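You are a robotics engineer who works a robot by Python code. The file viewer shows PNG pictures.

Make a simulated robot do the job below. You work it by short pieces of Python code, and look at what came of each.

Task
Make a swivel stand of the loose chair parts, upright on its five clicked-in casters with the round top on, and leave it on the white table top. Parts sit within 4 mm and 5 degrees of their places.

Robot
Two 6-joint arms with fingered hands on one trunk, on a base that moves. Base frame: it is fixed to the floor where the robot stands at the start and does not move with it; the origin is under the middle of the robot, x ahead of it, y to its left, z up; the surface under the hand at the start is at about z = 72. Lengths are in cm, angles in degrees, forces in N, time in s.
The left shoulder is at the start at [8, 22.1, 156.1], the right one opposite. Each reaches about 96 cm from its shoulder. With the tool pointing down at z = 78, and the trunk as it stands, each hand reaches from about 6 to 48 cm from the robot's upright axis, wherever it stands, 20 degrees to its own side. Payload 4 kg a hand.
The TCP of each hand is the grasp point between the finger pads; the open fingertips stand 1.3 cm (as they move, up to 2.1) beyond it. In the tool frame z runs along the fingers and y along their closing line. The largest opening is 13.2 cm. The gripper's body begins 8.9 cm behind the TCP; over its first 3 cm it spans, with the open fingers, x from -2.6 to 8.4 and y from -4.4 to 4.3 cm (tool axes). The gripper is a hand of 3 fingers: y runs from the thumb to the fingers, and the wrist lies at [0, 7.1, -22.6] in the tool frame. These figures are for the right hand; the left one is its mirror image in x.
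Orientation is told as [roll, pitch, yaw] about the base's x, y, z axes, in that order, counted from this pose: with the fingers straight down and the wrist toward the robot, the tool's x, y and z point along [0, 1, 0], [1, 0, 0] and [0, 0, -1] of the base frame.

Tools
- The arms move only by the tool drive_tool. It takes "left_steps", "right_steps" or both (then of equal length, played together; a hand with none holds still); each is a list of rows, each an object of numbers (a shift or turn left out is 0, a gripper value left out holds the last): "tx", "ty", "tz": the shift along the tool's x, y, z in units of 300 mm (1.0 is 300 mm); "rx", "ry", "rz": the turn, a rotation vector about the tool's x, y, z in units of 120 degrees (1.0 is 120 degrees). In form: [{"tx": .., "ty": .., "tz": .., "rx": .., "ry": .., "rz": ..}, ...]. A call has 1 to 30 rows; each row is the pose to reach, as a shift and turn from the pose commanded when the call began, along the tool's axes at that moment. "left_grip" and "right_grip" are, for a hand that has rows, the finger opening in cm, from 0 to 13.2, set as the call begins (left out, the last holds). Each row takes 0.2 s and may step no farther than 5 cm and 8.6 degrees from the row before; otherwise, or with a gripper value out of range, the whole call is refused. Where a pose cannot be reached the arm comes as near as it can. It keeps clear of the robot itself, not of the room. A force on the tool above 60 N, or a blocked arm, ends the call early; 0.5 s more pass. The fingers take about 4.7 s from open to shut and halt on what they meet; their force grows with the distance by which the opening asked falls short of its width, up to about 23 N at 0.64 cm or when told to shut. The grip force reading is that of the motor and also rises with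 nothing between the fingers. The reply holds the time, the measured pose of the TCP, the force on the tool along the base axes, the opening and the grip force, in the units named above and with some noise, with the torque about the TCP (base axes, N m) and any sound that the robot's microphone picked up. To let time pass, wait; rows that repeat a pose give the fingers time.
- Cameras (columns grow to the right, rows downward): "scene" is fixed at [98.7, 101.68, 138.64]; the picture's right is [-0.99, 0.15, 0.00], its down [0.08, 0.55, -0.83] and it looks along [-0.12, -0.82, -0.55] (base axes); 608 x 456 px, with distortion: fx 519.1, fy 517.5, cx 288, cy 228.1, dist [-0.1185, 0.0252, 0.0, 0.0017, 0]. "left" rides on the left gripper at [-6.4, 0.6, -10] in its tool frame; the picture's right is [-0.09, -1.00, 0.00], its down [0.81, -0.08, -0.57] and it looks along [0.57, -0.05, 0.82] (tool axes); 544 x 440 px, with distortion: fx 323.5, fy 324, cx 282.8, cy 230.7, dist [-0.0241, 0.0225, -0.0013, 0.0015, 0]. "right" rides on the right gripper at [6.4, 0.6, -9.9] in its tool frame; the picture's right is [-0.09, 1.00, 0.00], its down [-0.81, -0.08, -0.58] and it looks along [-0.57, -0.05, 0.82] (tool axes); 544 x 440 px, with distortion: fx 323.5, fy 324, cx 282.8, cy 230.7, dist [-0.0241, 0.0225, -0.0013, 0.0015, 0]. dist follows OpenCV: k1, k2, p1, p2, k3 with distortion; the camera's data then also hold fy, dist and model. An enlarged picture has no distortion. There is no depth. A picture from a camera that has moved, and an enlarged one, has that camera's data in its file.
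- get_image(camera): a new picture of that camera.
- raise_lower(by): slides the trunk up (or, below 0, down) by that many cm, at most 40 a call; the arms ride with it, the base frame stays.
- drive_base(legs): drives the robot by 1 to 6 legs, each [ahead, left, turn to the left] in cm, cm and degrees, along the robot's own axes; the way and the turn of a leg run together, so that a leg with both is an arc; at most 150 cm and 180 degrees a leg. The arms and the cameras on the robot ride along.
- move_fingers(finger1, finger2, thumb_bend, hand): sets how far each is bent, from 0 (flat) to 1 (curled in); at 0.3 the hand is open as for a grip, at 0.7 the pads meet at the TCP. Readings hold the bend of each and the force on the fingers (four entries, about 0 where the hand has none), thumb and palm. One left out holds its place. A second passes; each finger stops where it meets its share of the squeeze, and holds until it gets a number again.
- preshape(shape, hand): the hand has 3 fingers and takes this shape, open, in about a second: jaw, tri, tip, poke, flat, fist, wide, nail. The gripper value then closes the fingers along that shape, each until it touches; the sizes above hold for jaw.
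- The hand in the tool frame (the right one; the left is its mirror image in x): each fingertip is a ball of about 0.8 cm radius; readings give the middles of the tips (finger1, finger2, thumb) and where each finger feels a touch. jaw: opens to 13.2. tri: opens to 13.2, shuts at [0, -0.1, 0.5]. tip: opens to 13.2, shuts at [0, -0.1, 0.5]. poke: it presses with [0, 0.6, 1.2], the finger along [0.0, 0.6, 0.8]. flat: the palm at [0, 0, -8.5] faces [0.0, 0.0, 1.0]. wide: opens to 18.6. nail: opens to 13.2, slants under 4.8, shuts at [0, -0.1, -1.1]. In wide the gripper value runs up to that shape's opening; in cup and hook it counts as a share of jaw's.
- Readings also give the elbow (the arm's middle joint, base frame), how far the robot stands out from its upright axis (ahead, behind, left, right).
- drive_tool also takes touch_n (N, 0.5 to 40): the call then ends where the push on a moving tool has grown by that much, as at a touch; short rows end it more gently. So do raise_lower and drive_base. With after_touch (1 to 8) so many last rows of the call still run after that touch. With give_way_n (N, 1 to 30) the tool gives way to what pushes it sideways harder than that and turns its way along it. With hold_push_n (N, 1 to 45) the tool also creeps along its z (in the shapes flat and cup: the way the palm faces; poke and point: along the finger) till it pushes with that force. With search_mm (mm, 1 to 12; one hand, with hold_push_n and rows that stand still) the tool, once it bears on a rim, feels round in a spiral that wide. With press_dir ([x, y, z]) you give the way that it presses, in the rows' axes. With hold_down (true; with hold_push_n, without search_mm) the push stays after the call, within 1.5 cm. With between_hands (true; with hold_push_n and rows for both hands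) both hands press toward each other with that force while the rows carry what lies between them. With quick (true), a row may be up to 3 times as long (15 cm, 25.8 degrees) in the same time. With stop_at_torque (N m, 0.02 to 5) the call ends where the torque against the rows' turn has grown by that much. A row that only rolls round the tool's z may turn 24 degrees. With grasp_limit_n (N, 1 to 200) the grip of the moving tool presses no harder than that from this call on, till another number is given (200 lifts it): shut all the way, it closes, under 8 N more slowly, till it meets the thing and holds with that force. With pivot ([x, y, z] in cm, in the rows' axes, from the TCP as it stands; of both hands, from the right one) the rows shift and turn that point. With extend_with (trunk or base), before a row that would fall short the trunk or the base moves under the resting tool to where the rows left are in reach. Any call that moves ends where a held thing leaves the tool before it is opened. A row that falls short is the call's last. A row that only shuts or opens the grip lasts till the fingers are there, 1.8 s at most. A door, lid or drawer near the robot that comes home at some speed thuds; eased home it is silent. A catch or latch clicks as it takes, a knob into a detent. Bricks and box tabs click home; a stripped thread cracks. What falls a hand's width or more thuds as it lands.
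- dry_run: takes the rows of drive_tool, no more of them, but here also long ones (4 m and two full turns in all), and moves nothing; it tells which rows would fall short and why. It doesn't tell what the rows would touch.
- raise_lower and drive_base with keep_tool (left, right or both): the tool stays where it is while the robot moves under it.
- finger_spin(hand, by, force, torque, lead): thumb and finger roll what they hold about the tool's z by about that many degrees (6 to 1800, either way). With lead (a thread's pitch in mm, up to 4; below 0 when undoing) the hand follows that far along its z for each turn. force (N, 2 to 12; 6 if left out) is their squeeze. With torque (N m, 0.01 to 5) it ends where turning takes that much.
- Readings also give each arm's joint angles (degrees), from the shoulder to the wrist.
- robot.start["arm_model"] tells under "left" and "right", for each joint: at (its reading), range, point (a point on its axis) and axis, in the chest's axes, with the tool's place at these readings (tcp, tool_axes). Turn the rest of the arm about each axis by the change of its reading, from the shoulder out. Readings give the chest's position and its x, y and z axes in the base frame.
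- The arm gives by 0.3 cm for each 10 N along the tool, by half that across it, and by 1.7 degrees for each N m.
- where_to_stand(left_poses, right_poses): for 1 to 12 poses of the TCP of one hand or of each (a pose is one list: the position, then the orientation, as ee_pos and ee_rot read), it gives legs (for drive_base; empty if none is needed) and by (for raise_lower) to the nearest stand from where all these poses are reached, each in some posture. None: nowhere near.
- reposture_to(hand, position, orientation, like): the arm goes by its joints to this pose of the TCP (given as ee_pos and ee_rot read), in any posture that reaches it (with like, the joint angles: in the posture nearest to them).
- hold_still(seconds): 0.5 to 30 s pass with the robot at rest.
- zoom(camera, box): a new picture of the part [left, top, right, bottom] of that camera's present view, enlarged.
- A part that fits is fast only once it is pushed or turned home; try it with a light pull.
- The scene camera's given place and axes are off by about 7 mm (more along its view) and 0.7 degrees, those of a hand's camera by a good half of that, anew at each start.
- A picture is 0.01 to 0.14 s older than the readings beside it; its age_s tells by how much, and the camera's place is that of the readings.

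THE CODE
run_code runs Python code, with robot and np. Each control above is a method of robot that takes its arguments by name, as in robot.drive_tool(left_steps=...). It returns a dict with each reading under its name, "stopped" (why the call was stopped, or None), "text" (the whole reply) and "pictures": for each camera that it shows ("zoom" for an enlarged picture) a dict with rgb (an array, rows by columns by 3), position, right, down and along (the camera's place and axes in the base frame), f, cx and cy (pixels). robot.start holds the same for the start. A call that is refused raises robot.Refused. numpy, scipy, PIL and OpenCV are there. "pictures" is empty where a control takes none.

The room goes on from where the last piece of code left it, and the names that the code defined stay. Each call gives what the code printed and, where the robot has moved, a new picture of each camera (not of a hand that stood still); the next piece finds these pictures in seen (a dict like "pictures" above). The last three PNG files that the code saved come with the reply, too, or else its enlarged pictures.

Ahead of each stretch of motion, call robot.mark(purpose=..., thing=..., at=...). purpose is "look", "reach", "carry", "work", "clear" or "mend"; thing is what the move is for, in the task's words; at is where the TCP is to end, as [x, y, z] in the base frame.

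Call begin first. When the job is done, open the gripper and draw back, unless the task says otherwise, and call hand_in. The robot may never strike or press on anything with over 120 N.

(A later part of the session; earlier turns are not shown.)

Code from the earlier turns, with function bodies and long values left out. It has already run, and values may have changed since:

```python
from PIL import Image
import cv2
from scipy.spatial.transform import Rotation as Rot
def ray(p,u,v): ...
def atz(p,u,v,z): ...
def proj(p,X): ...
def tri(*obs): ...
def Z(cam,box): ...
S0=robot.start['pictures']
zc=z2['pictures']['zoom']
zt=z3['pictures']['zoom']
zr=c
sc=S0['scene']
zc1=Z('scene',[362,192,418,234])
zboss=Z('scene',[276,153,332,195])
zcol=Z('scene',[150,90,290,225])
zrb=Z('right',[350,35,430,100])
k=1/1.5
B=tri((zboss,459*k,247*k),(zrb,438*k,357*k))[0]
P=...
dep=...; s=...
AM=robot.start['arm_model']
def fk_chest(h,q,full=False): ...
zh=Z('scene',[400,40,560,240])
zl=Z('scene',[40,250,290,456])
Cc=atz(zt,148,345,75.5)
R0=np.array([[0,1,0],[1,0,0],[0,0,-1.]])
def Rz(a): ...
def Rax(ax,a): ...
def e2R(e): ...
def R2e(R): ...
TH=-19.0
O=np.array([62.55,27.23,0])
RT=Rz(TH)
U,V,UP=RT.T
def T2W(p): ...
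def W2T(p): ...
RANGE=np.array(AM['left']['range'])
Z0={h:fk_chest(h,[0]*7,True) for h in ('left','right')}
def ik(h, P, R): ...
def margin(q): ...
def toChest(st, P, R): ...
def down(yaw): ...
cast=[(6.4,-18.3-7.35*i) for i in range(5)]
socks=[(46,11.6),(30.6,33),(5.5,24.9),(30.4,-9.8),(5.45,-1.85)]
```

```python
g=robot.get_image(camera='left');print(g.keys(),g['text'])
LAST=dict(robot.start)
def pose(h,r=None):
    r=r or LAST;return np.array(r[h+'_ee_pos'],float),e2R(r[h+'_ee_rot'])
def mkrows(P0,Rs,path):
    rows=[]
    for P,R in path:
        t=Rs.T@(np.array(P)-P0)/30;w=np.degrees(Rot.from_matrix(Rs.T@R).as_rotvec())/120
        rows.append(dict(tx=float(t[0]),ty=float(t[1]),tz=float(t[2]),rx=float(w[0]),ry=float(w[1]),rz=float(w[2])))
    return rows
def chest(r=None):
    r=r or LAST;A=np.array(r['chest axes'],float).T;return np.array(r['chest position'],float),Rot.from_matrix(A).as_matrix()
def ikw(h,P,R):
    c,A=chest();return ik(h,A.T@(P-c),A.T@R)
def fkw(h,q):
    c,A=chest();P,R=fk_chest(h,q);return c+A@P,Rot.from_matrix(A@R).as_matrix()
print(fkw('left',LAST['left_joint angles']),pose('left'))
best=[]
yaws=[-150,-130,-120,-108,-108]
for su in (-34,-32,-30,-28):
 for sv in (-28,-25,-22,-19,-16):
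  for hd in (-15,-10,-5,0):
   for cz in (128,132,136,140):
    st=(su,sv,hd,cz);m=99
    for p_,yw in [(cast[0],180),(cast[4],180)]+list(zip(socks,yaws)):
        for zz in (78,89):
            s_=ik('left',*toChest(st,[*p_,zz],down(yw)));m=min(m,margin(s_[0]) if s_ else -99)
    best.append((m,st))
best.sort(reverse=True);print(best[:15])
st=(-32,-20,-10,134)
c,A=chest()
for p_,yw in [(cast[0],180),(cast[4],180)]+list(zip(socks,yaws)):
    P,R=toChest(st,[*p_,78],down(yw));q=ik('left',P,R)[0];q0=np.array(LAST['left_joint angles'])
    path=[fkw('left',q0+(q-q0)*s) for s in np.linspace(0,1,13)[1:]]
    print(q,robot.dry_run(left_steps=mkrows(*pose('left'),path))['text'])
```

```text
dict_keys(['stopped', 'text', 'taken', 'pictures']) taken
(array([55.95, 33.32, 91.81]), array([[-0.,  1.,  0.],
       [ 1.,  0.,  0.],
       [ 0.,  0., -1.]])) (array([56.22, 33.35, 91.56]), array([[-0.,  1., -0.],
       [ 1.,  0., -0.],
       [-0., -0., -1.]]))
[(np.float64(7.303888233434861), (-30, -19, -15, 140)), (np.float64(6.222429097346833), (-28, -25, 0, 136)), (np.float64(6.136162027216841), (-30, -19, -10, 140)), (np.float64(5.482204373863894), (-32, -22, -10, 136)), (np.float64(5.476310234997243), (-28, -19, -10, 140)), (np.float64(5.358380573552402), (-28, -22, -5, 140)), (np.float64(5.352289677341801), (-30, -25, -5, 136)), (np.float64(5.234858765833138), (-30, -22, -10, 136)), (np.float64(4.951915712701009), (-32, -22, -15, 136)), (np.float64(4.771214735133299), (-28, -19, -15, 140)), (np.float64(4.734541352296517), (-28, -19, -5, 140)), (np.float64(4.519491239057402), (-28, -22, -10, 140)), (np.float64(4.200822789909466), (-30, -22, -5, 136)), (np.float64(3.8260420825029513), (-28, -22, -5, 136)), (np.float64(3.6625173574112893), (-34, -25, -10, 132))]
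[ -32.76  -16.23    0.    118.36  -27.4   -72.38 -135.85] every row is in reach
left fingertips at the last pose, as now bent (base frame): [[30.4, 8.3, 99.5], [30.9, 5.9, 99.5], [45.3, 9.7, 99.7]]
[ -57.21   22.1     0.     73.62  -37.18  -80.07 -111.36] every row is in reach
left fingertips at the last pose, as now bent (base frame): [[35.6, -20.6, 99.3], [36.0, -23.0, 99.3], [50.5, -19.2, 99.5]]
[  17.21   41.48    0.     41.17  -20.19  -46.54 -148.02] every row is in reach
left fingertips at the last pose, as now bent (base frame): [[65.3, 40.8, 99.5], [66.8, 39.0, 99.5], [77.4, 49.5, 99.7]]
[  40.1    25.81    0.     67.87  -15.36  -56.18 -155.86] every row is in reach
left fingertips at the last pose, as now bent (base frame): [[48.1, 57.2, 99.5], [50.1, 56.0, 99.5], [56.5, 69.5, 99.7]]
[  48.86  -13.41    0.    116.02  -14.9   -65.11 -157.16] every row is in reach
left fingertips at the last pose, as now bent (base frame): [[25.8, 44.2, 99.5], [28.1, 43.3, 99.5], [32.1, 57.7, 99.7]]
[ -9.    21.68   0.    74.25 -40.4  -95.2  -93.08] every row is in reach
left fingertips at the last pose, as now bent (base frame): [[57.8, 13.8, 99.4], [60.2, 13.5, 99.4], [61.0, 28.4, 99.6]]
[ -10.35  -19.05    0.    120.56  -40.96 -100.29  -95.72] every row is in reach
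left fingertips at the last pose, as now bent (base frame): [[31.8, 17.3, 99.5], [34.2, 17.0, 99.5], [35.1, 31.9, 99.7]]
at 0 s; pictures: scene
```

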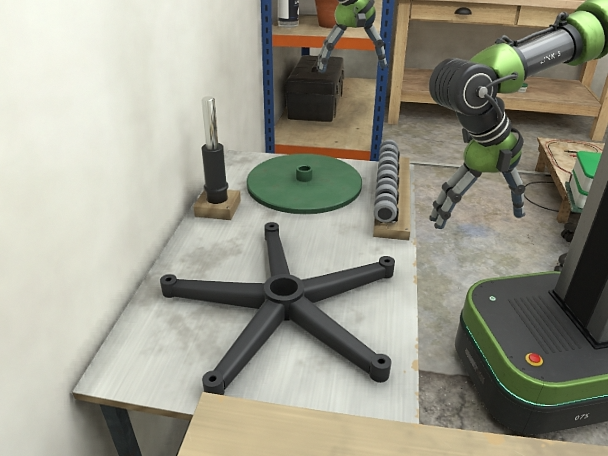

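```python
def show(r,hs=('left','right')):
    global LAST
    LAST=r
    print('t',r['t'],'stopped',r['stopped'],'base',r['robot x, y, heading'],'chest',r['chest position'])
    for h in hs:
        print(h,r[h+'_ee_pos'],r[h+'_ee_rot'],'T',W2T(r[h+'_ee_pos']),'F',r[h+'_force'],'M',r[h+'_wrist_torque'],'w',r[h+'_gripper_width'],'gf',r[h+'_gripper_force'],'ff',r[h+'_finger forces'],'q',r[h+'_joint angles'])
    for k_ in r:
        if k_ not in robot.start: print('  ',k_,':',r[k_])
    return r
ST1=(-32,-21,-10,135)
qL=ik('left',*toChest(ST1,[6.4,-17,91],down(180)))[0]
qR=ik('right',*toChest(ST1,[-4,-74,90],down(75)))[0]
print(qL,qR)
ss=np.linspace(0,1,25)[1:]
pl=[fkw('left',np.array(LAST['left_joint angles'])*(1-s)+qL*s) for s in ss]
pr=[fkw('right',np.array(LAST['right_joint angles'])*(1-s)+qR*s) for s in ss]
print(np.array([p for p,_ in pl])[::4],np.array([p for p,_ in pr])[::4])
rl=mkrows(*pose('left'),pl);rr=mkrows(*pose('right'),pr)
d_=robot.dry_run(left_steps=rl,right_steps=rr);print(d_['text'])
PICS=[]
if 'every row' in d_['text']:
    robot.mark(purpose='reach',thing='first caster',at=T2W([6.4,-18.3,79]).tolist())
    r=show(robot.drive_tool(left_steps=rl,right_steps=rr,left_grip=7.5,right_grip=7))
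    print(r['pictures'].keys())
    PICS.append((r,{c_:robot.get_image(camera=c_)['pictures'][c_] for c_ in ('left','right','scene')}))
    d=T2W([ST1[0],ST1[1],0]);th=TH+ST1[2];tw=Rz(-th/2)@d/np.sinc(th/360)
    r=show(robot.drive_base(legs=[[float(tw[0]),float(tw[1]),float(th)]]))
```

```text
[ -29.04  -12.83    0.    136.54  -24.01  -90.39 -148.41] [  31.16    0.17    0.    121.8   -35.95  -99.35 -129.48]
[[ 56.76  31.38  91.85]
 [ 57.94  23.5   93.15]
 [ 55.9   16.49  95.71]
 [ 51.5   11.52  99.01]
 [ 46.07   9.15 102.89]
 [ 40.92   9.29 107.58]] [[ 66.86 -17.28 102.85]
 [ 68.3  -22.84 101.77]
 [ 66.63 -28.75 101.95]
 [ 62.01 -34.63 102.99]
 [ 54.8  -40.1  104.85]
 [ 45.45 -44.75 107.76]]
right hand would fall short: row 1, 2 (row 1: joint 5 at its end (1 is at the shoulder); short by 0.8 cm and 3.0 degrees; another posture of the arm reaches the last pose; with extend_with the robot looks for a place from which the rows are in reach)
left fingertips at the last pose, as now bent (base frame): [[30.1, 10.5, 111.5], [30.5, 8.2, 111.5], [44.9, 11.9, 111.7]]
right fingertips at the last pose, as now bent (base frame): [[36.3, -40.0, 110.6], [38.7, -40.3, 110.6], [36.2, -55.0, 110.8]]
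at 0 s; pictures: scene
```

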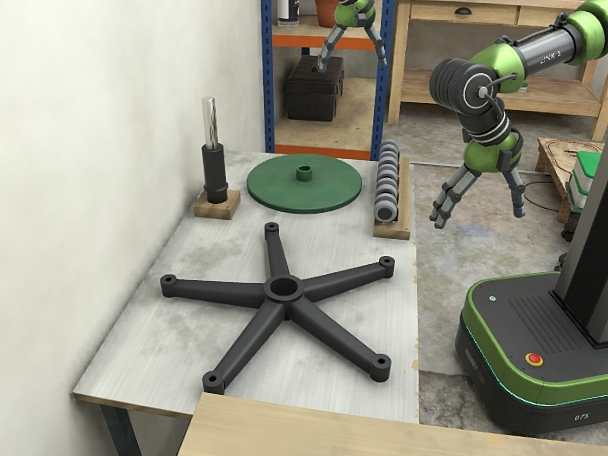

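```python
def jpath(h,q1,ss,bump=0):
    q0=np.array(LAST[h+'_joint angles']);out=[]
    for s in ss:
        q=q0*(1-s)+q1*s;q[5]+=bump*np.sqrt(s)*(1-s);out.append(fkw(h,q))
    return out
pl=jpath('left',qL,ss,10);pr=jpath('right',qR,ss,22)
rl=mkrows(*pose('left'),pl);rr=mkrows(*pose('right'),pr)
d_=robot.dry_run(left_steps=rl,right_steps=rr);print(d_['text'])
def snap(cams=('left','scene')):
    PICS.append((LAST,{c_:robot.get_image(camera=c_)['pictures'][c_] for c_ in cams}));return PICS[-1][1]
if 'every row' in d_['text']:
    robot.mark(purpose='reach',thing='first caster',at=T2W([6.4,-18.3,79]).tolist())
    r=show(robot.drive_tool(left_steps=rl,right_steps=rr,left_grip=7.5,right_grip=7))
    print(r['pictures'].keys())
    snap(('left','right','scene'))
    d=T2W([ST1[0],ST1[1],0]);th=TH+ST1[2];tw=Rz(-th/2)@d/np.sinc(th/360)
    r=show(robot.drive_base(legs=[[float(tw[0]),float(tw[1]),float(th)]]));print(d)
```

```text
every row is in reach
left fingertips at the last pose, as now bent (base frame): [[30.1, 10.5, 111.5], [30.5, 8.2, 111.5], [44.9, 11.9, 111.7]]
right fingertips at the last pose, as now bent (base frame): [[36.3, -40.0, 110.6], [38.7, -40.3, 110.6], [36.2, -55.0, 110.8]]
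t 6.2 stopped None base [0.12, 0.19, -0.1] chest [0.31, -0.01, 156.12]
left [37.52, 10.44, 112.1] [-0.2, 0.4, -169.9] T [-18.2  -24.02 112.1 ] F [0.4, -0.2, 0.0] M [-0.03, -0.02, -0.02] w 7.48 gf 0.2 ff [0.0, 0.0, 0.0, 0.0, 0.0, 0.1] q [-29.9, -13.2, 0.0, 136.9, -24.8, -90.6, -147.7]
right [36.97, -47.63, 110.99] [0.0, 0.1, 84.9] T [  0.19 -79.11 110.99] F [0.0, 0.0, -1.0] M [0.03, -0.02, 0.0] w 6.88 gf 0.0 ff [0.0, 0.1, 0.1, 0.1, 0.0, 0.1] q [32.0, -0.1, 0.0, 122.5, -35.5, -99.4, -130.2]
   left joints allow a turn about the tool's z of : [20.0, -40.0]
   right joints allow a turn about the tool's z of : [20.0, -40.0]
dict_keys([])
t 8.9 stopped None base [25.72, 17.95, -29.0] chest [26.02, 17.93, 156.06]
left [63.87, 8.96, 112.0] [-0.1, 0.4, 161.0] T [  7.2  -16.84 112.  ] F [0.6, -0.2, -0.4] M [0.02, 0.05, 0.02] w 7.48 gf 0.1 ff [0.0, 0.0, 0.1, 0.1, 0.0, 0.0] q [-29.9, -13.1, 0.0, 136.9, -24.8, -90.7, -147.7]
right [34.81, -41.58, 111.05] [-0.2, 0.3, 55.8] T [ -3.83 -74.09 111.05] F [0.4, -0.1, -0.6] M [-0.05, 0.02, -0.03] w 6.88 gf 0.0 ff [0.0, 0.0, 0.0, 0.0, 0.1, 0.1] q [31.9, -0.2, 0.0, 122.6, -35.7, -99.2, -130.1]
[25.46 17.79  0.  ]
at 9 s; pictures: scene, right, left
```

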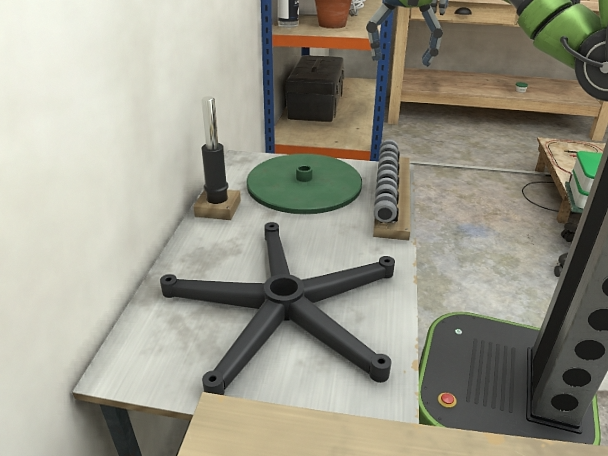

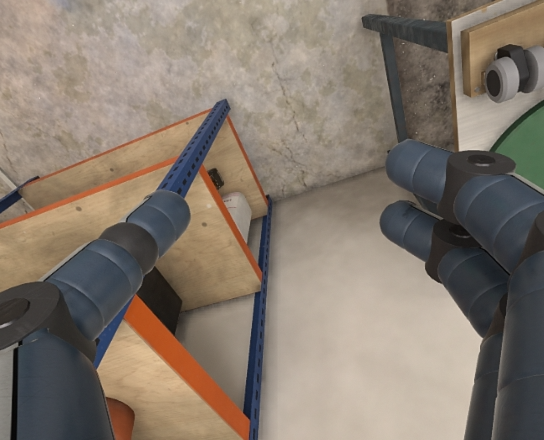

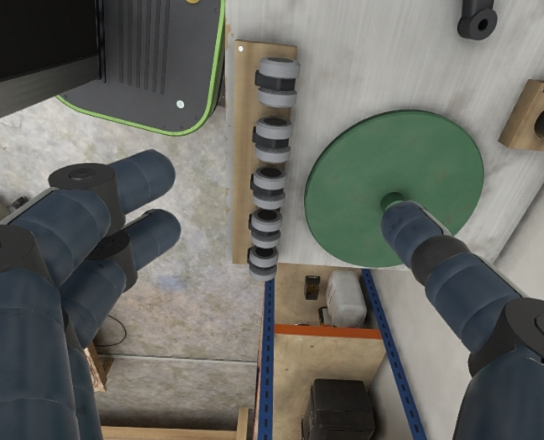

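```python
p1=snap(('left','right','scene'))
z1a=Z('left',[215,25,325,115]); z1b=Z('left',[215,100,325,190]); z1c=Z('left',[200,180,330,285]); z1s=Z('left',[440,0,520,65]); z1f=Z('scene',[355,0,455,75])
print(LAST['left_fingertips'])
r=show(robot.raise_lower(by=-21))
p2=snap(('left','right','scene'))
z2a=Z('left',[180,50,380,212]); z2f=Z('scene',[345,75,465,165]);
def save(*ps,s=1.5):
    for n,p in zip('abc',ps):
        im=p['rgb'] if isinstance(p,dict) else p
        Image.fromarray(im).resize((int(im.shape[1]*s),int(im.shape[0]*s)),Image.LANCZOS).save(n+'.png')
save(z1a,z2a,z2f)
```

```text
[[-1.2, 4.53, 0.6], [1.2, 4.49, 0.58], [-0.03, -4.66, 0.44]]
t 12.1 stopped None base [25.71, 17.95, -29.0] chest [25.85, 17.85, 135.02]
left [63.71, 8.98, 91.14] [-0.2, 0.5, 161.0] T [  7.04 -16.88  91.14] F [0.4, -0.7, -0.8] M [0.03, 0.01, 0.0] w 7.48 gf 0.0 ff [0.0, 0.1, 0.1, 0.1, 0.1, 0.1] q [-29.8, -13.0, 0.0, 137.0, -24.8, -90.8, -147.8]
right [34.79, -41.65, 89.97] [-0.2, 0.4, 55.7] T [ -3.82 -74.17  89.97] F [0.6, -0.8, 0.3] M [-0.01, -0.06, 0.02] w 6.88 gf 0.1 ff [0.0, 0.1, 0.1, 0.0, 0.0, 0.0] q [31.9, -0.1, 0.0, 122.6, -35.7, -99.2, -130.1]
at 12 s; pictures: scene, right, left, a.png, b.png, c.png
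```

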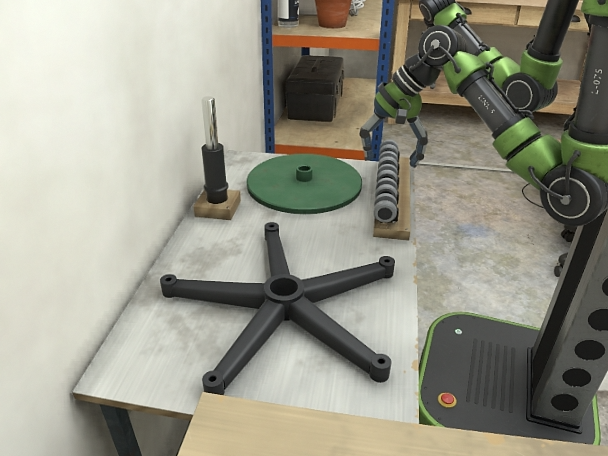

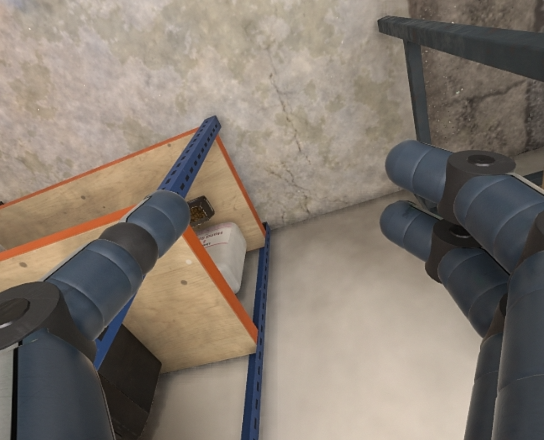

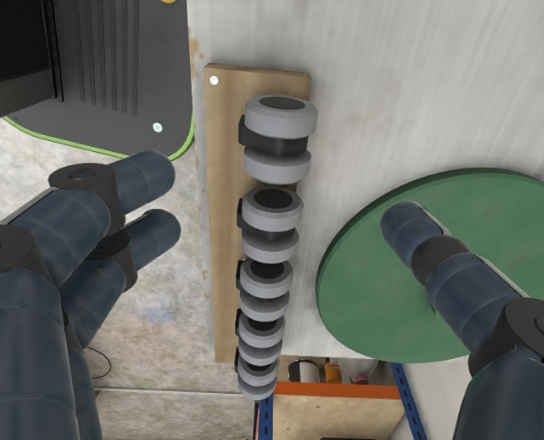

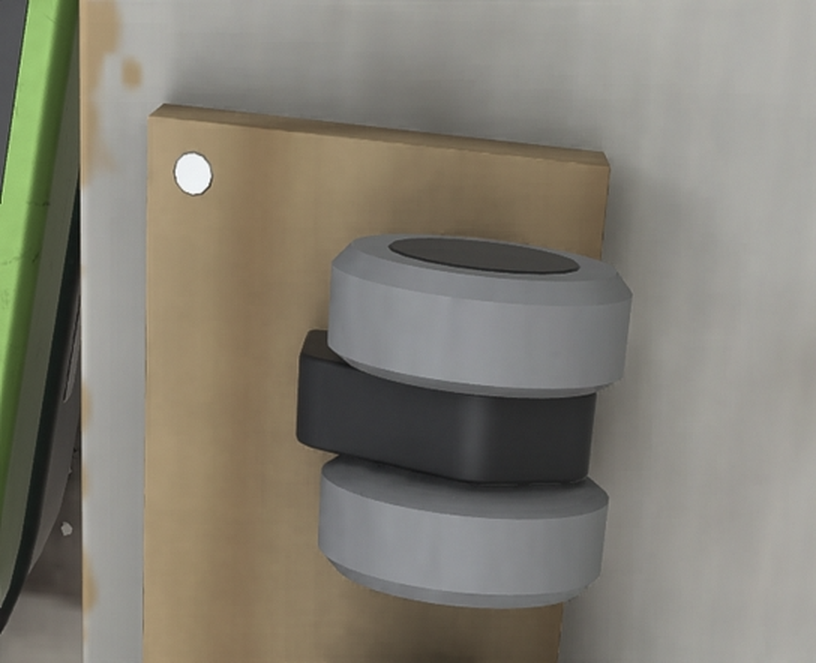

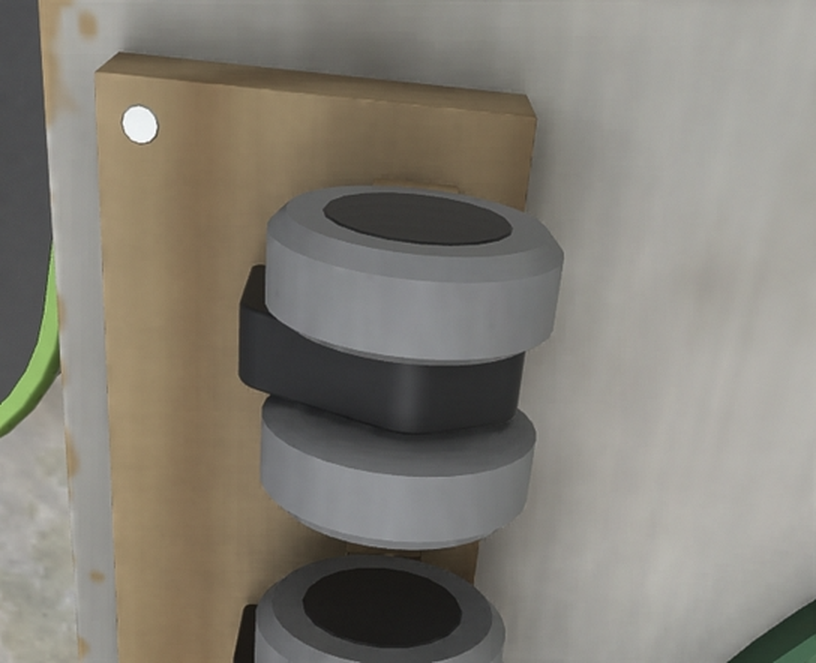

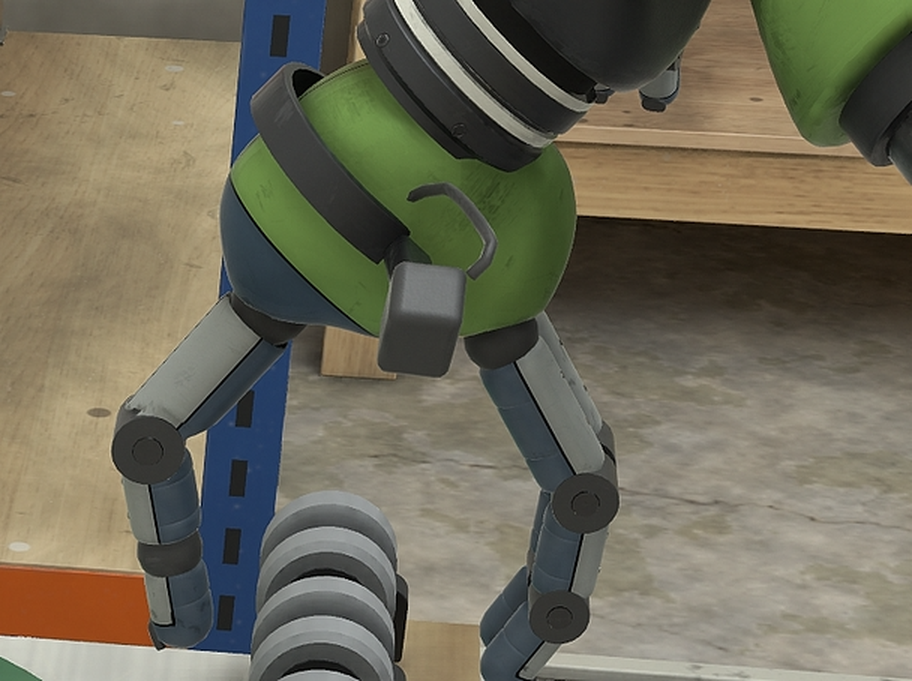

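```python
zf1=Z('left',[95,140,215,260]);zf2=Z('left',[370,190,470,280])
P,R=pose('left')
def camtool(p,r,h='left'):
    P,R=pose(h,r);return R.T@(p['position']-P),R.T@np.array([p['right'],p['down'],p['along']]).T
for r_,pp in [(robot.start,S0)]+PICS: print(camtool(pp['left'],r_)[0],np.round(camtool(pp['left'],r_)[1].ravel(),4).tolist(),pp['left']['position'])
print(zf1['position'],zf2['position'],z2a['position'])
def sphere_outline(p,C,rad):
    d=C-p['position'];L=np.linalg.norm(d);d/=L;a=np.cross(d,[0.3,0.5,0.8]);a/=np.linalg.norm(a);b=np.cross(d,a)
    t=np.linspace(0,2*np.pi,72);rr=rad*L/np.sqrt(L*L-rad*rad);return C+rr*(np.outer(np.cos(t),a)+np.outer(np.sin(t),b))
def draw(p,curves,s=1.5,col=(255,40,40)):
    im=cv2.resize(p['rgb'],None,fx=s,fy=s,interpolation=cv2.INTER_CUBIC).copy()
    for c_ in curves:
        q=(proj(p,c_)+.5)*s-.5
        if len(q)==1: cv2.drawMarker(im,tuple(int(round(x)) for x in q[0]),col,cv2.MARKER_CROSS,10,1)
        else: cv2.polylines(im,[np.round(q*16).astype(np.int32)],False,col,1,cv2.LINE_AA,4)
    return im
tips=np.array(LAST['left_fingertips']);print(tips)
cur=[sphere_outline(zf1,P+R@t,rad) for t,rad in zip(tips,(.8,.8,.9))]
save(draw(zf1,cur),draw(zf2,cur),draw(z2f,[sphere_outline(z2f,P+R@t,rad) for t,rad in zip(tips,(.8,.8,.9))]),s=1)
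print('screw',tri((z1a,193*k,173*k),(z2a,140*k,124*k)),tri((z2a,140*k,124*k),(zc1,729*k,602*k)),tri((z1a,193*k,173*k),(zc1,729*k,602*k)))
print('cap',tri((z1a,484*k,255*k),(z2a,418*k,218*k)),tri((z2a,418*k,218*k),(zc1,372*k,353*k)),tri((z1a,484*k,255*k),(zc1,372*k,353*k)))
```

```text
[-6.41  0.67 -9.96] [-0.0936, 0.814, 0.5733, -0.9956, -0.0769, -0.0533, 0.0008, -0.5758, 0.8176] [ 56.91  26.96 101.53]
[-6.42  0.6  -9.79] [-0.0956, 0.8146, 0.5722, -0.9954, -0.078, -0.0552, -0.0002, -0.5747, 0.8183] [ 35.74  16.61 121.91]
[-6.4   0.64 -9.92] [-0.0934, 0.8139, 0.5734, -0.9957, -0.0761, -0.0543, -0.0006, -0.5759, 0.8176] [ 65.28  15.22 121.93]
[-6.32  0.63 -9.86] [-0.0928, 0.8138, 0.5738, -0.9958, -0.0767, -0.0521, 0.0016, -0.5761, 0.8174] [ 65.08  15.16 101.02]
[ 65.08  15.16 101.02] [ 65.08  15.16 101.02] [ 65.08  15.16 101.02]
[[-1.2   4.53  0.6 ]
 [ 1.2   4.49  0.58]
 [-0.03 -4.66  0.44]]
screw (array([59.38, 11.94, 75.68]), [np.float64(0.007320963932851963), np.float64(0.007320963932848873)]) (array([58.96, 11.99, 75.27]), [np.float64(0.33389050972818646), np.float64(0.3338905097281774)]) (array([59.  , 12.04, 75.34]), [np.float64(0.354933899758341), np.float64(0.35493389975834133)])
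cap (array([63.97,  9.92, 78.66]), [np.float64(0.03533152902547579), np.float64(0.035331529025467656)]) (array([63.68, 10.02, 78.58]), [np.float64(0.2781285809938134), np.float64(0.278128580993798)]) (array([63.71, 10.02, 78.58]), [np.float64(0.31194817588272555), np.float64(0.3119481758827312)])
at 12 s; pictures: a.png, b.png, c.png
```

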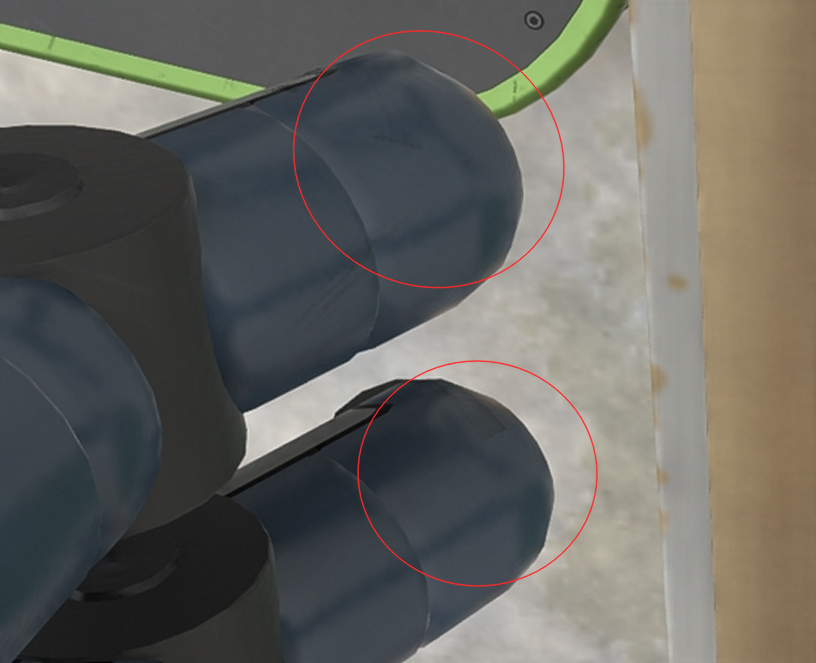

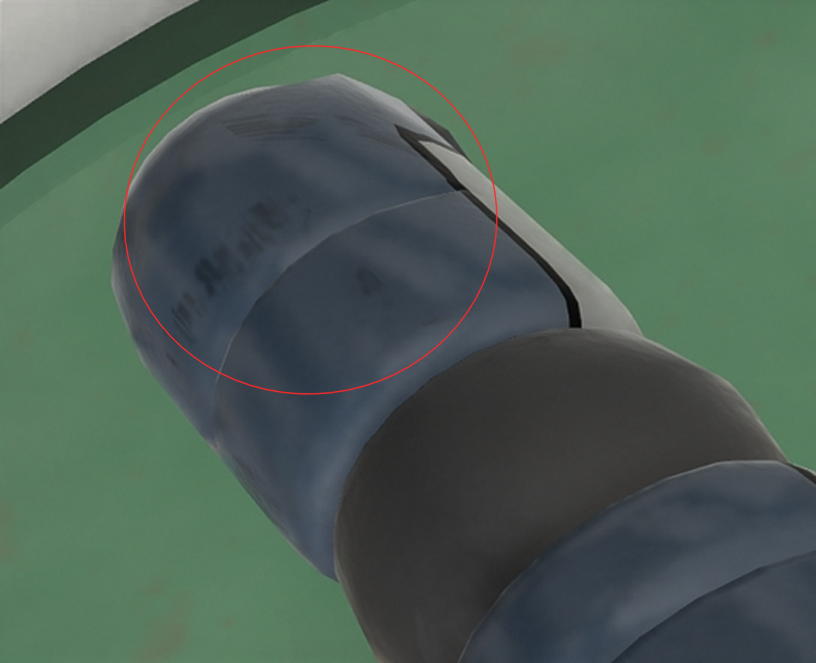

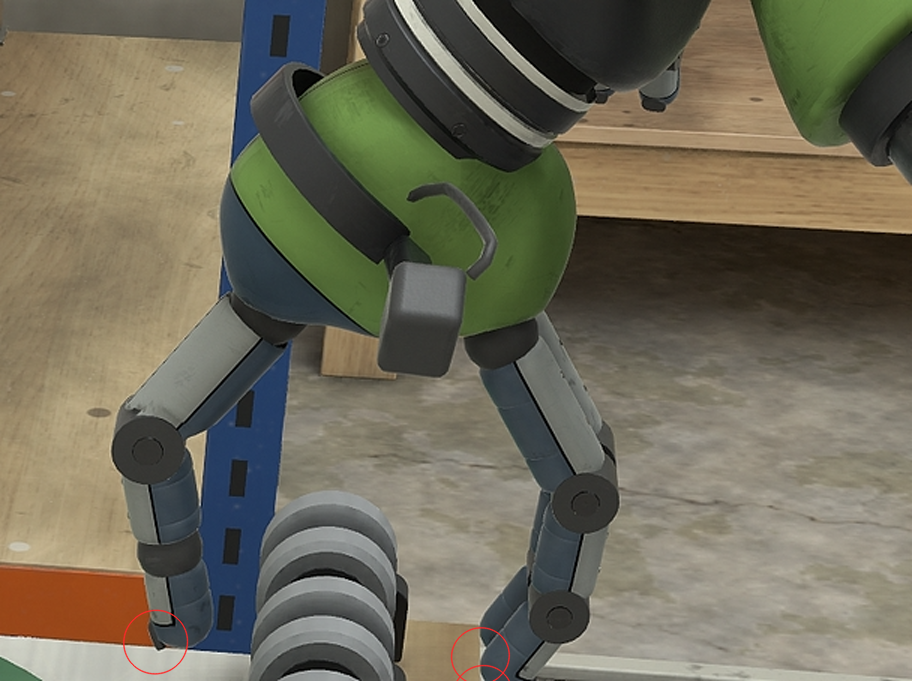

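```python
def mosaic(ims,cols=2):
    ims=[i['rgb'] if isinstance(i,dict) else i for i in ims]
    H=max(i.shape[0] for i in ims);W=max(i.shape[1] for i in ims);rows=(len(ims)+cols-1)//cols
    M=np.zeros((H*rows,W*cols,3),np.uint8)
    for n,i in enumerate(ims): M[(n//cols)*H:(n//cols)*H+i.shape[0],(n%cols)*W:(n%cols)*W+i.shape[1]]=i
    print('tile',W,H);return M
zs3=Z('scene',[250,210,294,243]);zblk=Z('scene',[186,180,246,225])
save(mosaic([PICS[0][1]['left'],z1s,z1b,z1c]),mosaic([z1f,zs3,zblk,p1['right']]),s=1)
```

```text
tile 544 442
tile 608 454
at 12 s; pictures: a.png, b.png
```

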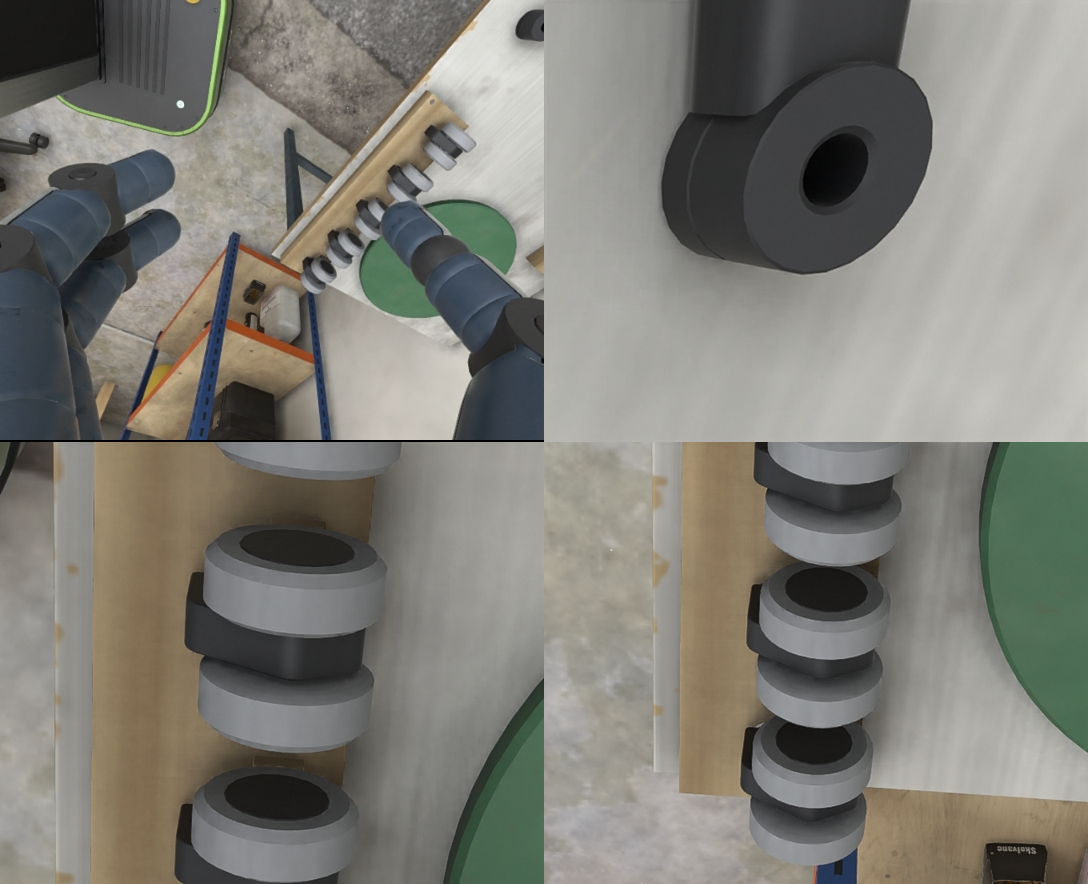

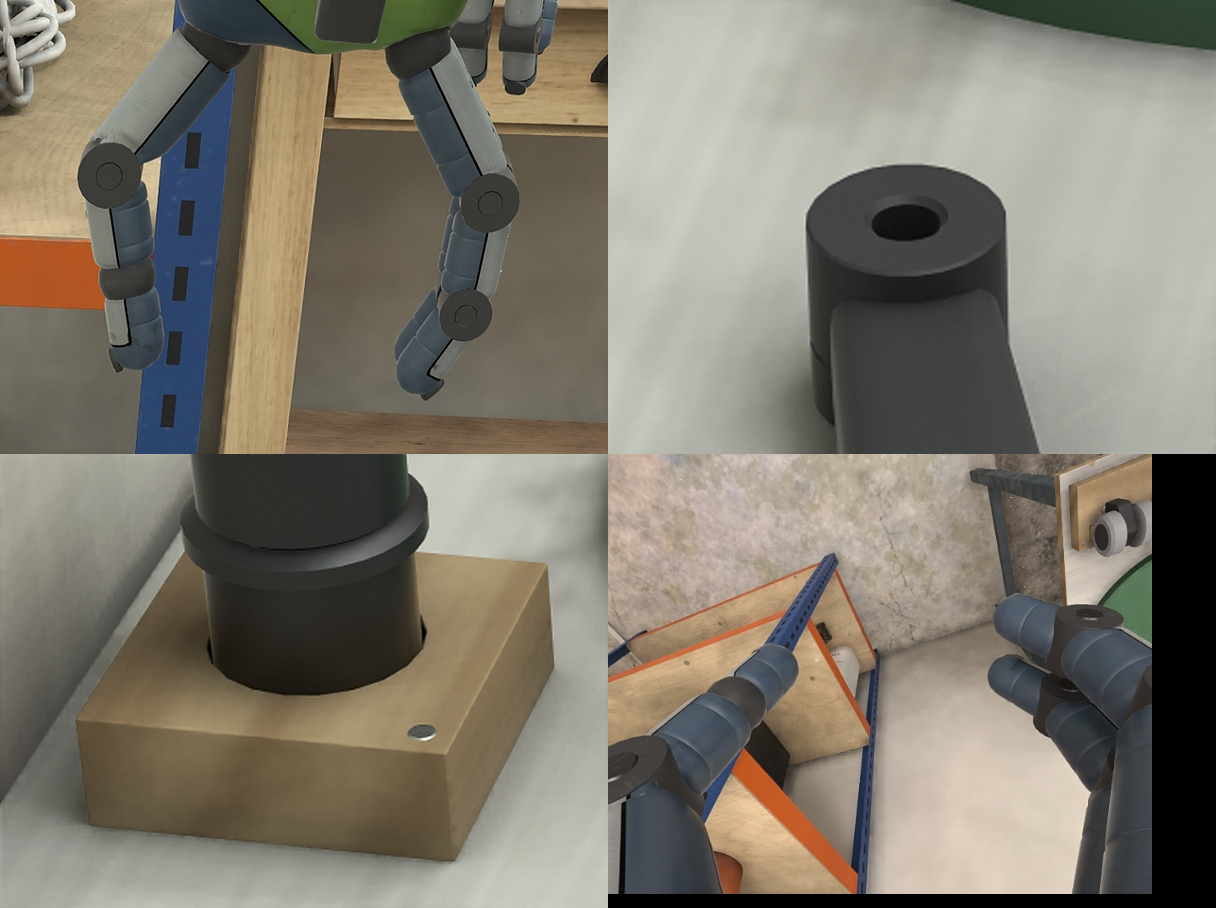

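```python
from scipy.optimize import least_squares
CAL={c_:np.zeros(6) for c_ in ('scene','left','right')}
def cor(p,cam,x=None):
    x=CAL[cam] if x is None else x
    Rn=np.array([p['right'],p['down'],p['along']]).T;Rt=Rn@Rot.from_rotvec(np.radians(x[3:])).as_matrix()
    q=dict(p);q['position']=p['position']+Rn@x[:3];q['right'],q['down'],q['along']=Rt.T;return q
OBS=[];KNOWN={}
def ob(name,cam,p,u,v,s=1,sig=1.5): OBS.append((name,cam,p,(u+.5)/s-.5,(v+.5)/s-.5,sig))
L0=PICS[0][1]['left']
for n,l in dict(
 screw=[('left',z1a,193,173,1.5),('left',z2a,140,124,1.5),('scene',zc1,729,602,1.5),('left',L0,431,100,1)],
 cap0=[('left',z1a,484,255,1.5),('left',z2a,418,218,1.5),('scene',zc1,372,353,1.5)],
 cap1=[('left',z1b,297,106,1),('left',z2a,382,607,1.5)],
 cap2=[('left',z1b,277,355,1),('left',p2['left'],266,270,1)],
 cap3=[('left',z1c,282,147,1),('right',zr,264,83,1),('left',p2['left'],261,320,1)],
 cap4=[('left',z1c,270,301,1),('right',zr,256,279,1)],
 s3=[('left',z1s,294,167,1),('scene',zs3,298,218,1),('left',L0,537,25,1)],
 boss=[('scene',zboss,459,247,1.5),('right',zrb,438,357,1.5)],
 rk0=[('left',z1a,150,116,1.5),('left',z2a,96,72,1.5),('scene',zc1,787,642,1.5)],
 rk1=[('left',z1a,610,167,1.5),('left',z2a,537,118,1.5),('scene',zc1,192,585,1.5)],
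 rb0=[('left',z1a,163,103,1.5),('left',z2a,119,52,1.5),('scene',zc,376,417,1)],
 rb1=[('left',z1a,604,152,1.5),('left',z2a,528,95,1.5),('scene',zc,238,404,1)],
 rk2=[('left',z1c,136,351,1),('right',zr,149,356,1),('scene',zc,376,107,1),('right',p1['right'],468,31,1)],
 tc=[('left',z1c,110,330,1),('right',zr,138,349,1),('scene',zc,392,132,1),('right',p1['right'],451,21,1)],
 ).items():
    for o in l: ob(n,*o)
def tipw(r,h,i): P,R=pose(h,r);return P+R@np.array(r[h+'_fingertips'][i])
r1,r2=PICS[1][0],PICS[2][0]
for n,X,o in [('f1a',tipw(r1,'left',0),('scene',z1f,420,370,1,3)),('tha',tipw(r1,'left',2),('scene',z1f,137,345,1,3)),('f1b',tipw(r2,'left',0),('scene',z2f,507,660,1.5,3)),('thb',tipw(r2,'left',2),('scene',z2f,183,618,1.5,3))]:
    KNOWN[n]=X;ob(n,*o)
CT=np.mean([camtool(pp['left'],r_)[0] for r_,pp in [(robot.start,S0)]+PICS],0);CT=(CT+[-6.4,.6,-9.97])/2;CR=Rot.from_matrix([camtool(pp['left'],r_)[1] for r_,pp in [(robot.start,S0)]+PICS]).mean().as_matrix()
def toolfromcam(p):
    R=np.array([p['right'],p['down'],p['along']]).T@CR.T;return p['position']-R@CT,R
Pc,Rc=toolfromcam(zf1)
for n,i,o in [('f1c',0,('left',zf1,394,181,1.5,6)),('f2c',1,('left',zf1,438,492,1.5,6)),('thc',2,('left',zf2,288,246,1.5,8))]:
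    KNOWN[n]=Pc+Rc@tips[i];ob(n,*o)
EXTRA=[]
def BA(verbose=True):
    global PT
    names=sorted({o[0] for o in OBS}-set(KNOWN))
    X0=[tri(*[(cor(o[2],o[1]),o[3],o[4]) for o in OBS if o[0]==n])[0] if sum(o[0]==n for o in OBS)>1 else [atz(cor(o[2],o[1]),o[3],o[4],76) for o in OBS if o[0]==n][0] for n in names]
    cams=list(CAL)
    def f(x):
        pt=dict(KNOWN);pt.update({n:x[18+3*i:21+3*i] for i,n in enumerate(names)});res=[]
        for n,cam,p,u,v,sig in OBS:
            i=cams.index(cam);q=cor(p,cam,x[6*i:6*i+6]);D=np.linalg.norm(pt[n]-q['position'])
            s_=sig if cam=='scene' else np.hypot(sig,p['f']*np.hypot(.04/D,.001))
            res+=list((proj(q,pt[n])[0]-[u,v])/s_)
        res+=list(x[:18]/np.array([.6,.6,1,.5,.5,.5]+[.25,.25,.35,.3,.3,.3]*2))
        for e in EXTRA: res+=list(e(pt))
        return np.array(res)
    s=least_squares(f,np.r_[np.concatenate(list(CAL.values())),np.ravel(X0)],loss='soft_l1')
    for i,c_ in enumerate(cams): CAL[c_]=s.x[6*i:6*i+6]
    PT={n:s.x[18+3*i:21+3*i] for i,n in enumerate(names)}
    print(CAL);print([(o[0],o[1],s.fun[2*i:2*i+2].round(1)) for i,o in enumerate(OBS) if np.abs(s.fun[2*i:2*i+2]).max()>1.5])
    if verbose:
        for n in names: print(n,PT[n],W2T(PT[n]))
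EXTRA.append(lambda pt:np.r_[np.concatenate([pt['cap%d'%i]-2*pt['cap%d'%(i+1)]+pt['cap%d'%(i+2)] for i in range(3)]),pt['cap0'][2]-pt['cap4'][2],pt['rk0'][2]-pt['rk2'][2],pt['rb0'][2]-pt['tc'][2]]/.04)
BA()
```

```text
{'scene': array([ 0.05,  0.52,  0.53, -0.06, -0.37, -0.05]), 'left': array([ 0.16, -0.18,  0.33, -0.16, -0.08, -0.17]), 'right': array([ 0.01,  0.28,  0.54, -0.19,  0.03, -0.23])}
[('cap2', 'left', array([ 0.6, -1.7])), ('s3', 'left', array([ 31.2, 101.7])), ('f1a', 'scene', array([0.2, 1.5])), ('f1b', 'scene', array([0.9, 2.1]))]
boss [ 77.38 -16.65  76.42] [ 28.31 -36.67  76.42]
cap0 [63.99  9.66 77.61] [  7.08 -16.15  77.61]
cap1 [61.53  2.6  77.62] [  7.05 -23.63  77.62]
cap2 [59.07 -4.46 77.63] [  7.03 -31.1   77.63]
cap3 [ 56.62 -11.53  77.63] [  7.01 -38.58  77.63]
cap4 [ 54.17 -18.6   77.62] [  7.   -46.06  77.62]
rb0 [58.73 12.71 72.03] [  1.11 -14.98  72.03]
rb1 [66.33 10.07 71.97] [  9.16 -14.99  71.97]
rk0 [58.77 12.69 74.37] [  1.16 -14.98  74.37]
rk1 [66.33 10.06 74.31] [  9.17 -15.    74.31]
rk2 [ 46.57 -22.61  74.37] [  1.11 -52.33  74.37]
s3 [88.73  7.2  75.2 ] [ 31.27 -10.42  75.2 ]
screw [59.24 11.69 74.4 ] [  1.93 -15.77  74.4 ]
tc [ 44.88 -22.97  72.03] [ -0.36 -53.22  72.03]
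at 12 s; pictures: none, as the robot has not moved
```

```python
OBS=[(('s4',)+o[1:] if (o[0]=='s3' and o[2] is L0) else o) for o in OBS]
zsock={0:Z('scene',[150,264,194,297]),1:Z('scene',[191,363,235,396]),2:Z('scene',[359,348,403,381]),4:Z('scene',[365,246,409,279])}
save(mosaic([zsock[i] for i in (0,1,2,4)]),s=1)
```

```text
tile 608 454
at 12 s; pictures: a.png
```

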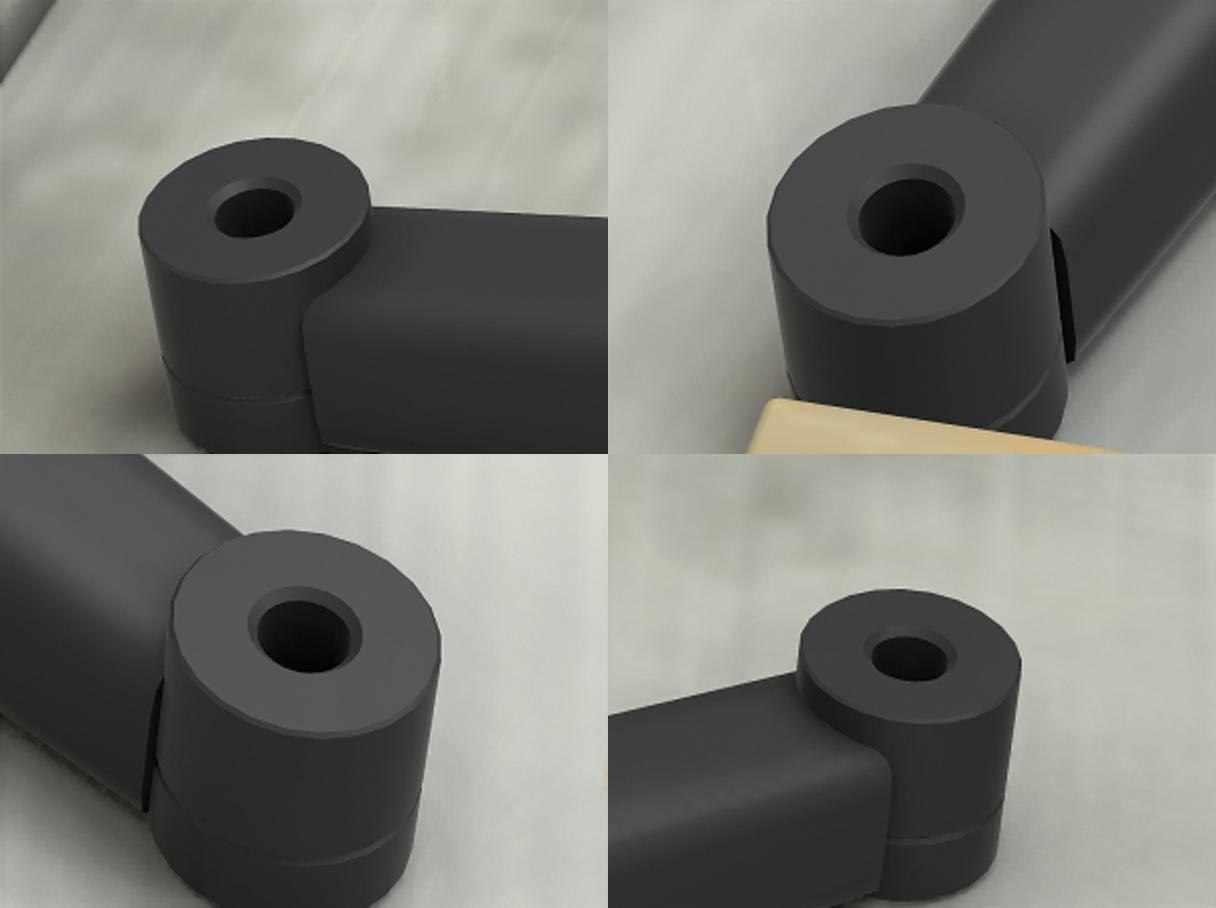

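```python
ob('s0','scene',zsock[0],254.5,206.5);ob('s1','scene',zsock[1],906-608,209);ob('s2','scene',zsock[2],305,629-454);ob('s4','scene',zsock[4],910-608,652.5-454)
def penta(pt):
    S=np.array([pt['s%d'%i] for i in (0,1,2,4,3)]);c=S.mean(0);v=np.array([Rz(-72*i)@(S[i]-c) for i in range(5)]);return ((v-v.mean(0))/.02).ravel()
EXTRA.append(penta)
BA()
S=np.array([PT['s%d'%i] for i in range(5)]);print(W2T(S.mean(0)),np.linalg.norm(S-S.mean(0),axis=1))
def circ(C,n,rad):
    n=np.array(n,float);n/=np.linalg.norm(n);a=np.cross(n,[0.3,0.5,0.8]);a/=np.linalg.norm(a);b=np.cross(n,a);t=np.linspace(0,2*np.pi,72);return C+rad*(np.outer(np.cos(t),a)+np.outer(np.sin(t),b))
def caster_curves(C,ax,stemdir,up,hw=2.7,off=1.8):
    cu=[circ(C+ax*s,ax,rad) for s,rad in [(hw+.03,1.6),(hw-.3,2.5),(1.1,2.5),(-1.1,2.5),(-hw+.3,2.5)]]
    cu+=[circ(C+stemdir*off-up*d,up,rad) for d,rad in [(3.2,.75),(5.4,.55)]];return cu
C0=PT['cap0']-2.73*V
cu=caster_curves(C0,V,-U,UP)
save(draw(cor(z1a,'left'),cu),draw(cor(z2a,'left'),cu),draw(cor(zc1,'scene'),cu),s=1)
```

```text
{'scene': array([ 0.37,  0.2 ,  0.53, -0.18, -0.54,  0.13]), 'left': array([ 0.17, -0.18,  0.36, -0.12, -0.04, -0.14]), 'right': array([ 0.03,  0.26,  0.59, -0.18,  0.05, -0.13])}
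[('cap2', 'left', array([ 0.8, -1.7])), ('s4', 'left', array([ 6.7, -0.2])), ('tha', 'scene', array([-1.7, -0.2])), ('f1b', 'scene', array([0.8, 2. ]))]
boss [ 77.43 -16.67  76.42] [ 28.36 -36.66  76.42]
cap0 [64.03  9.65 77.61] [  7.12 -16.14  77.61]
cap1 [61.58  2.6  77.62] [  7.1  -23.61  77.62]
cap2 [59.13 -4.46 77.62] [  7.08 -31.07  77.62]
cap3 [ 56.69 -11.52  77.62] [  7.07 -38.54  77.62]
cap4 [ 54.25 -18.58  77.62] [  7.07 -46.02  77.62]
rb0 [58.78 12.69 71.98] [  1.16 -14.97  71.98]
rb1 [66.38 10.07 71.97] [  9.21 -14.98  71.97]
rk0 [58.82 12.68 74.34] [  1.21 -14.97  74.34]
rk1 [66.39 10.06 74.31] [  9.22 -14.99  74.31]
rk2 [ 46.66 -22.57  74.34] [  1.19 -52.26  74.34]
s0 [110.51  22.44  75.29] [46.91 11.09 75.29]
s1 [102.73  47.85  75.29] [31.28 32.58 75.29]
s2 [76.17 48.28 75.29] [ 6.02 24.34 75.29]
s3 [88.77  7.19 75.29] [ 31.31 -10.42  75.29]
s4 [67.53 23.15 75.3 ] [ 6.04 -2.24 75.3 ]
screw [59.29 11.68 74.38] [  1.98 -15.76  74.38]
tc [ 44.98 -22.93  71.98] [ -0.29 -53.15  71.98]
[24.31 11.07 75.29] [22.59 22.61 22.6  22.6  22.61]
at 12 s; pictures: a.png, b.png, c.png
```

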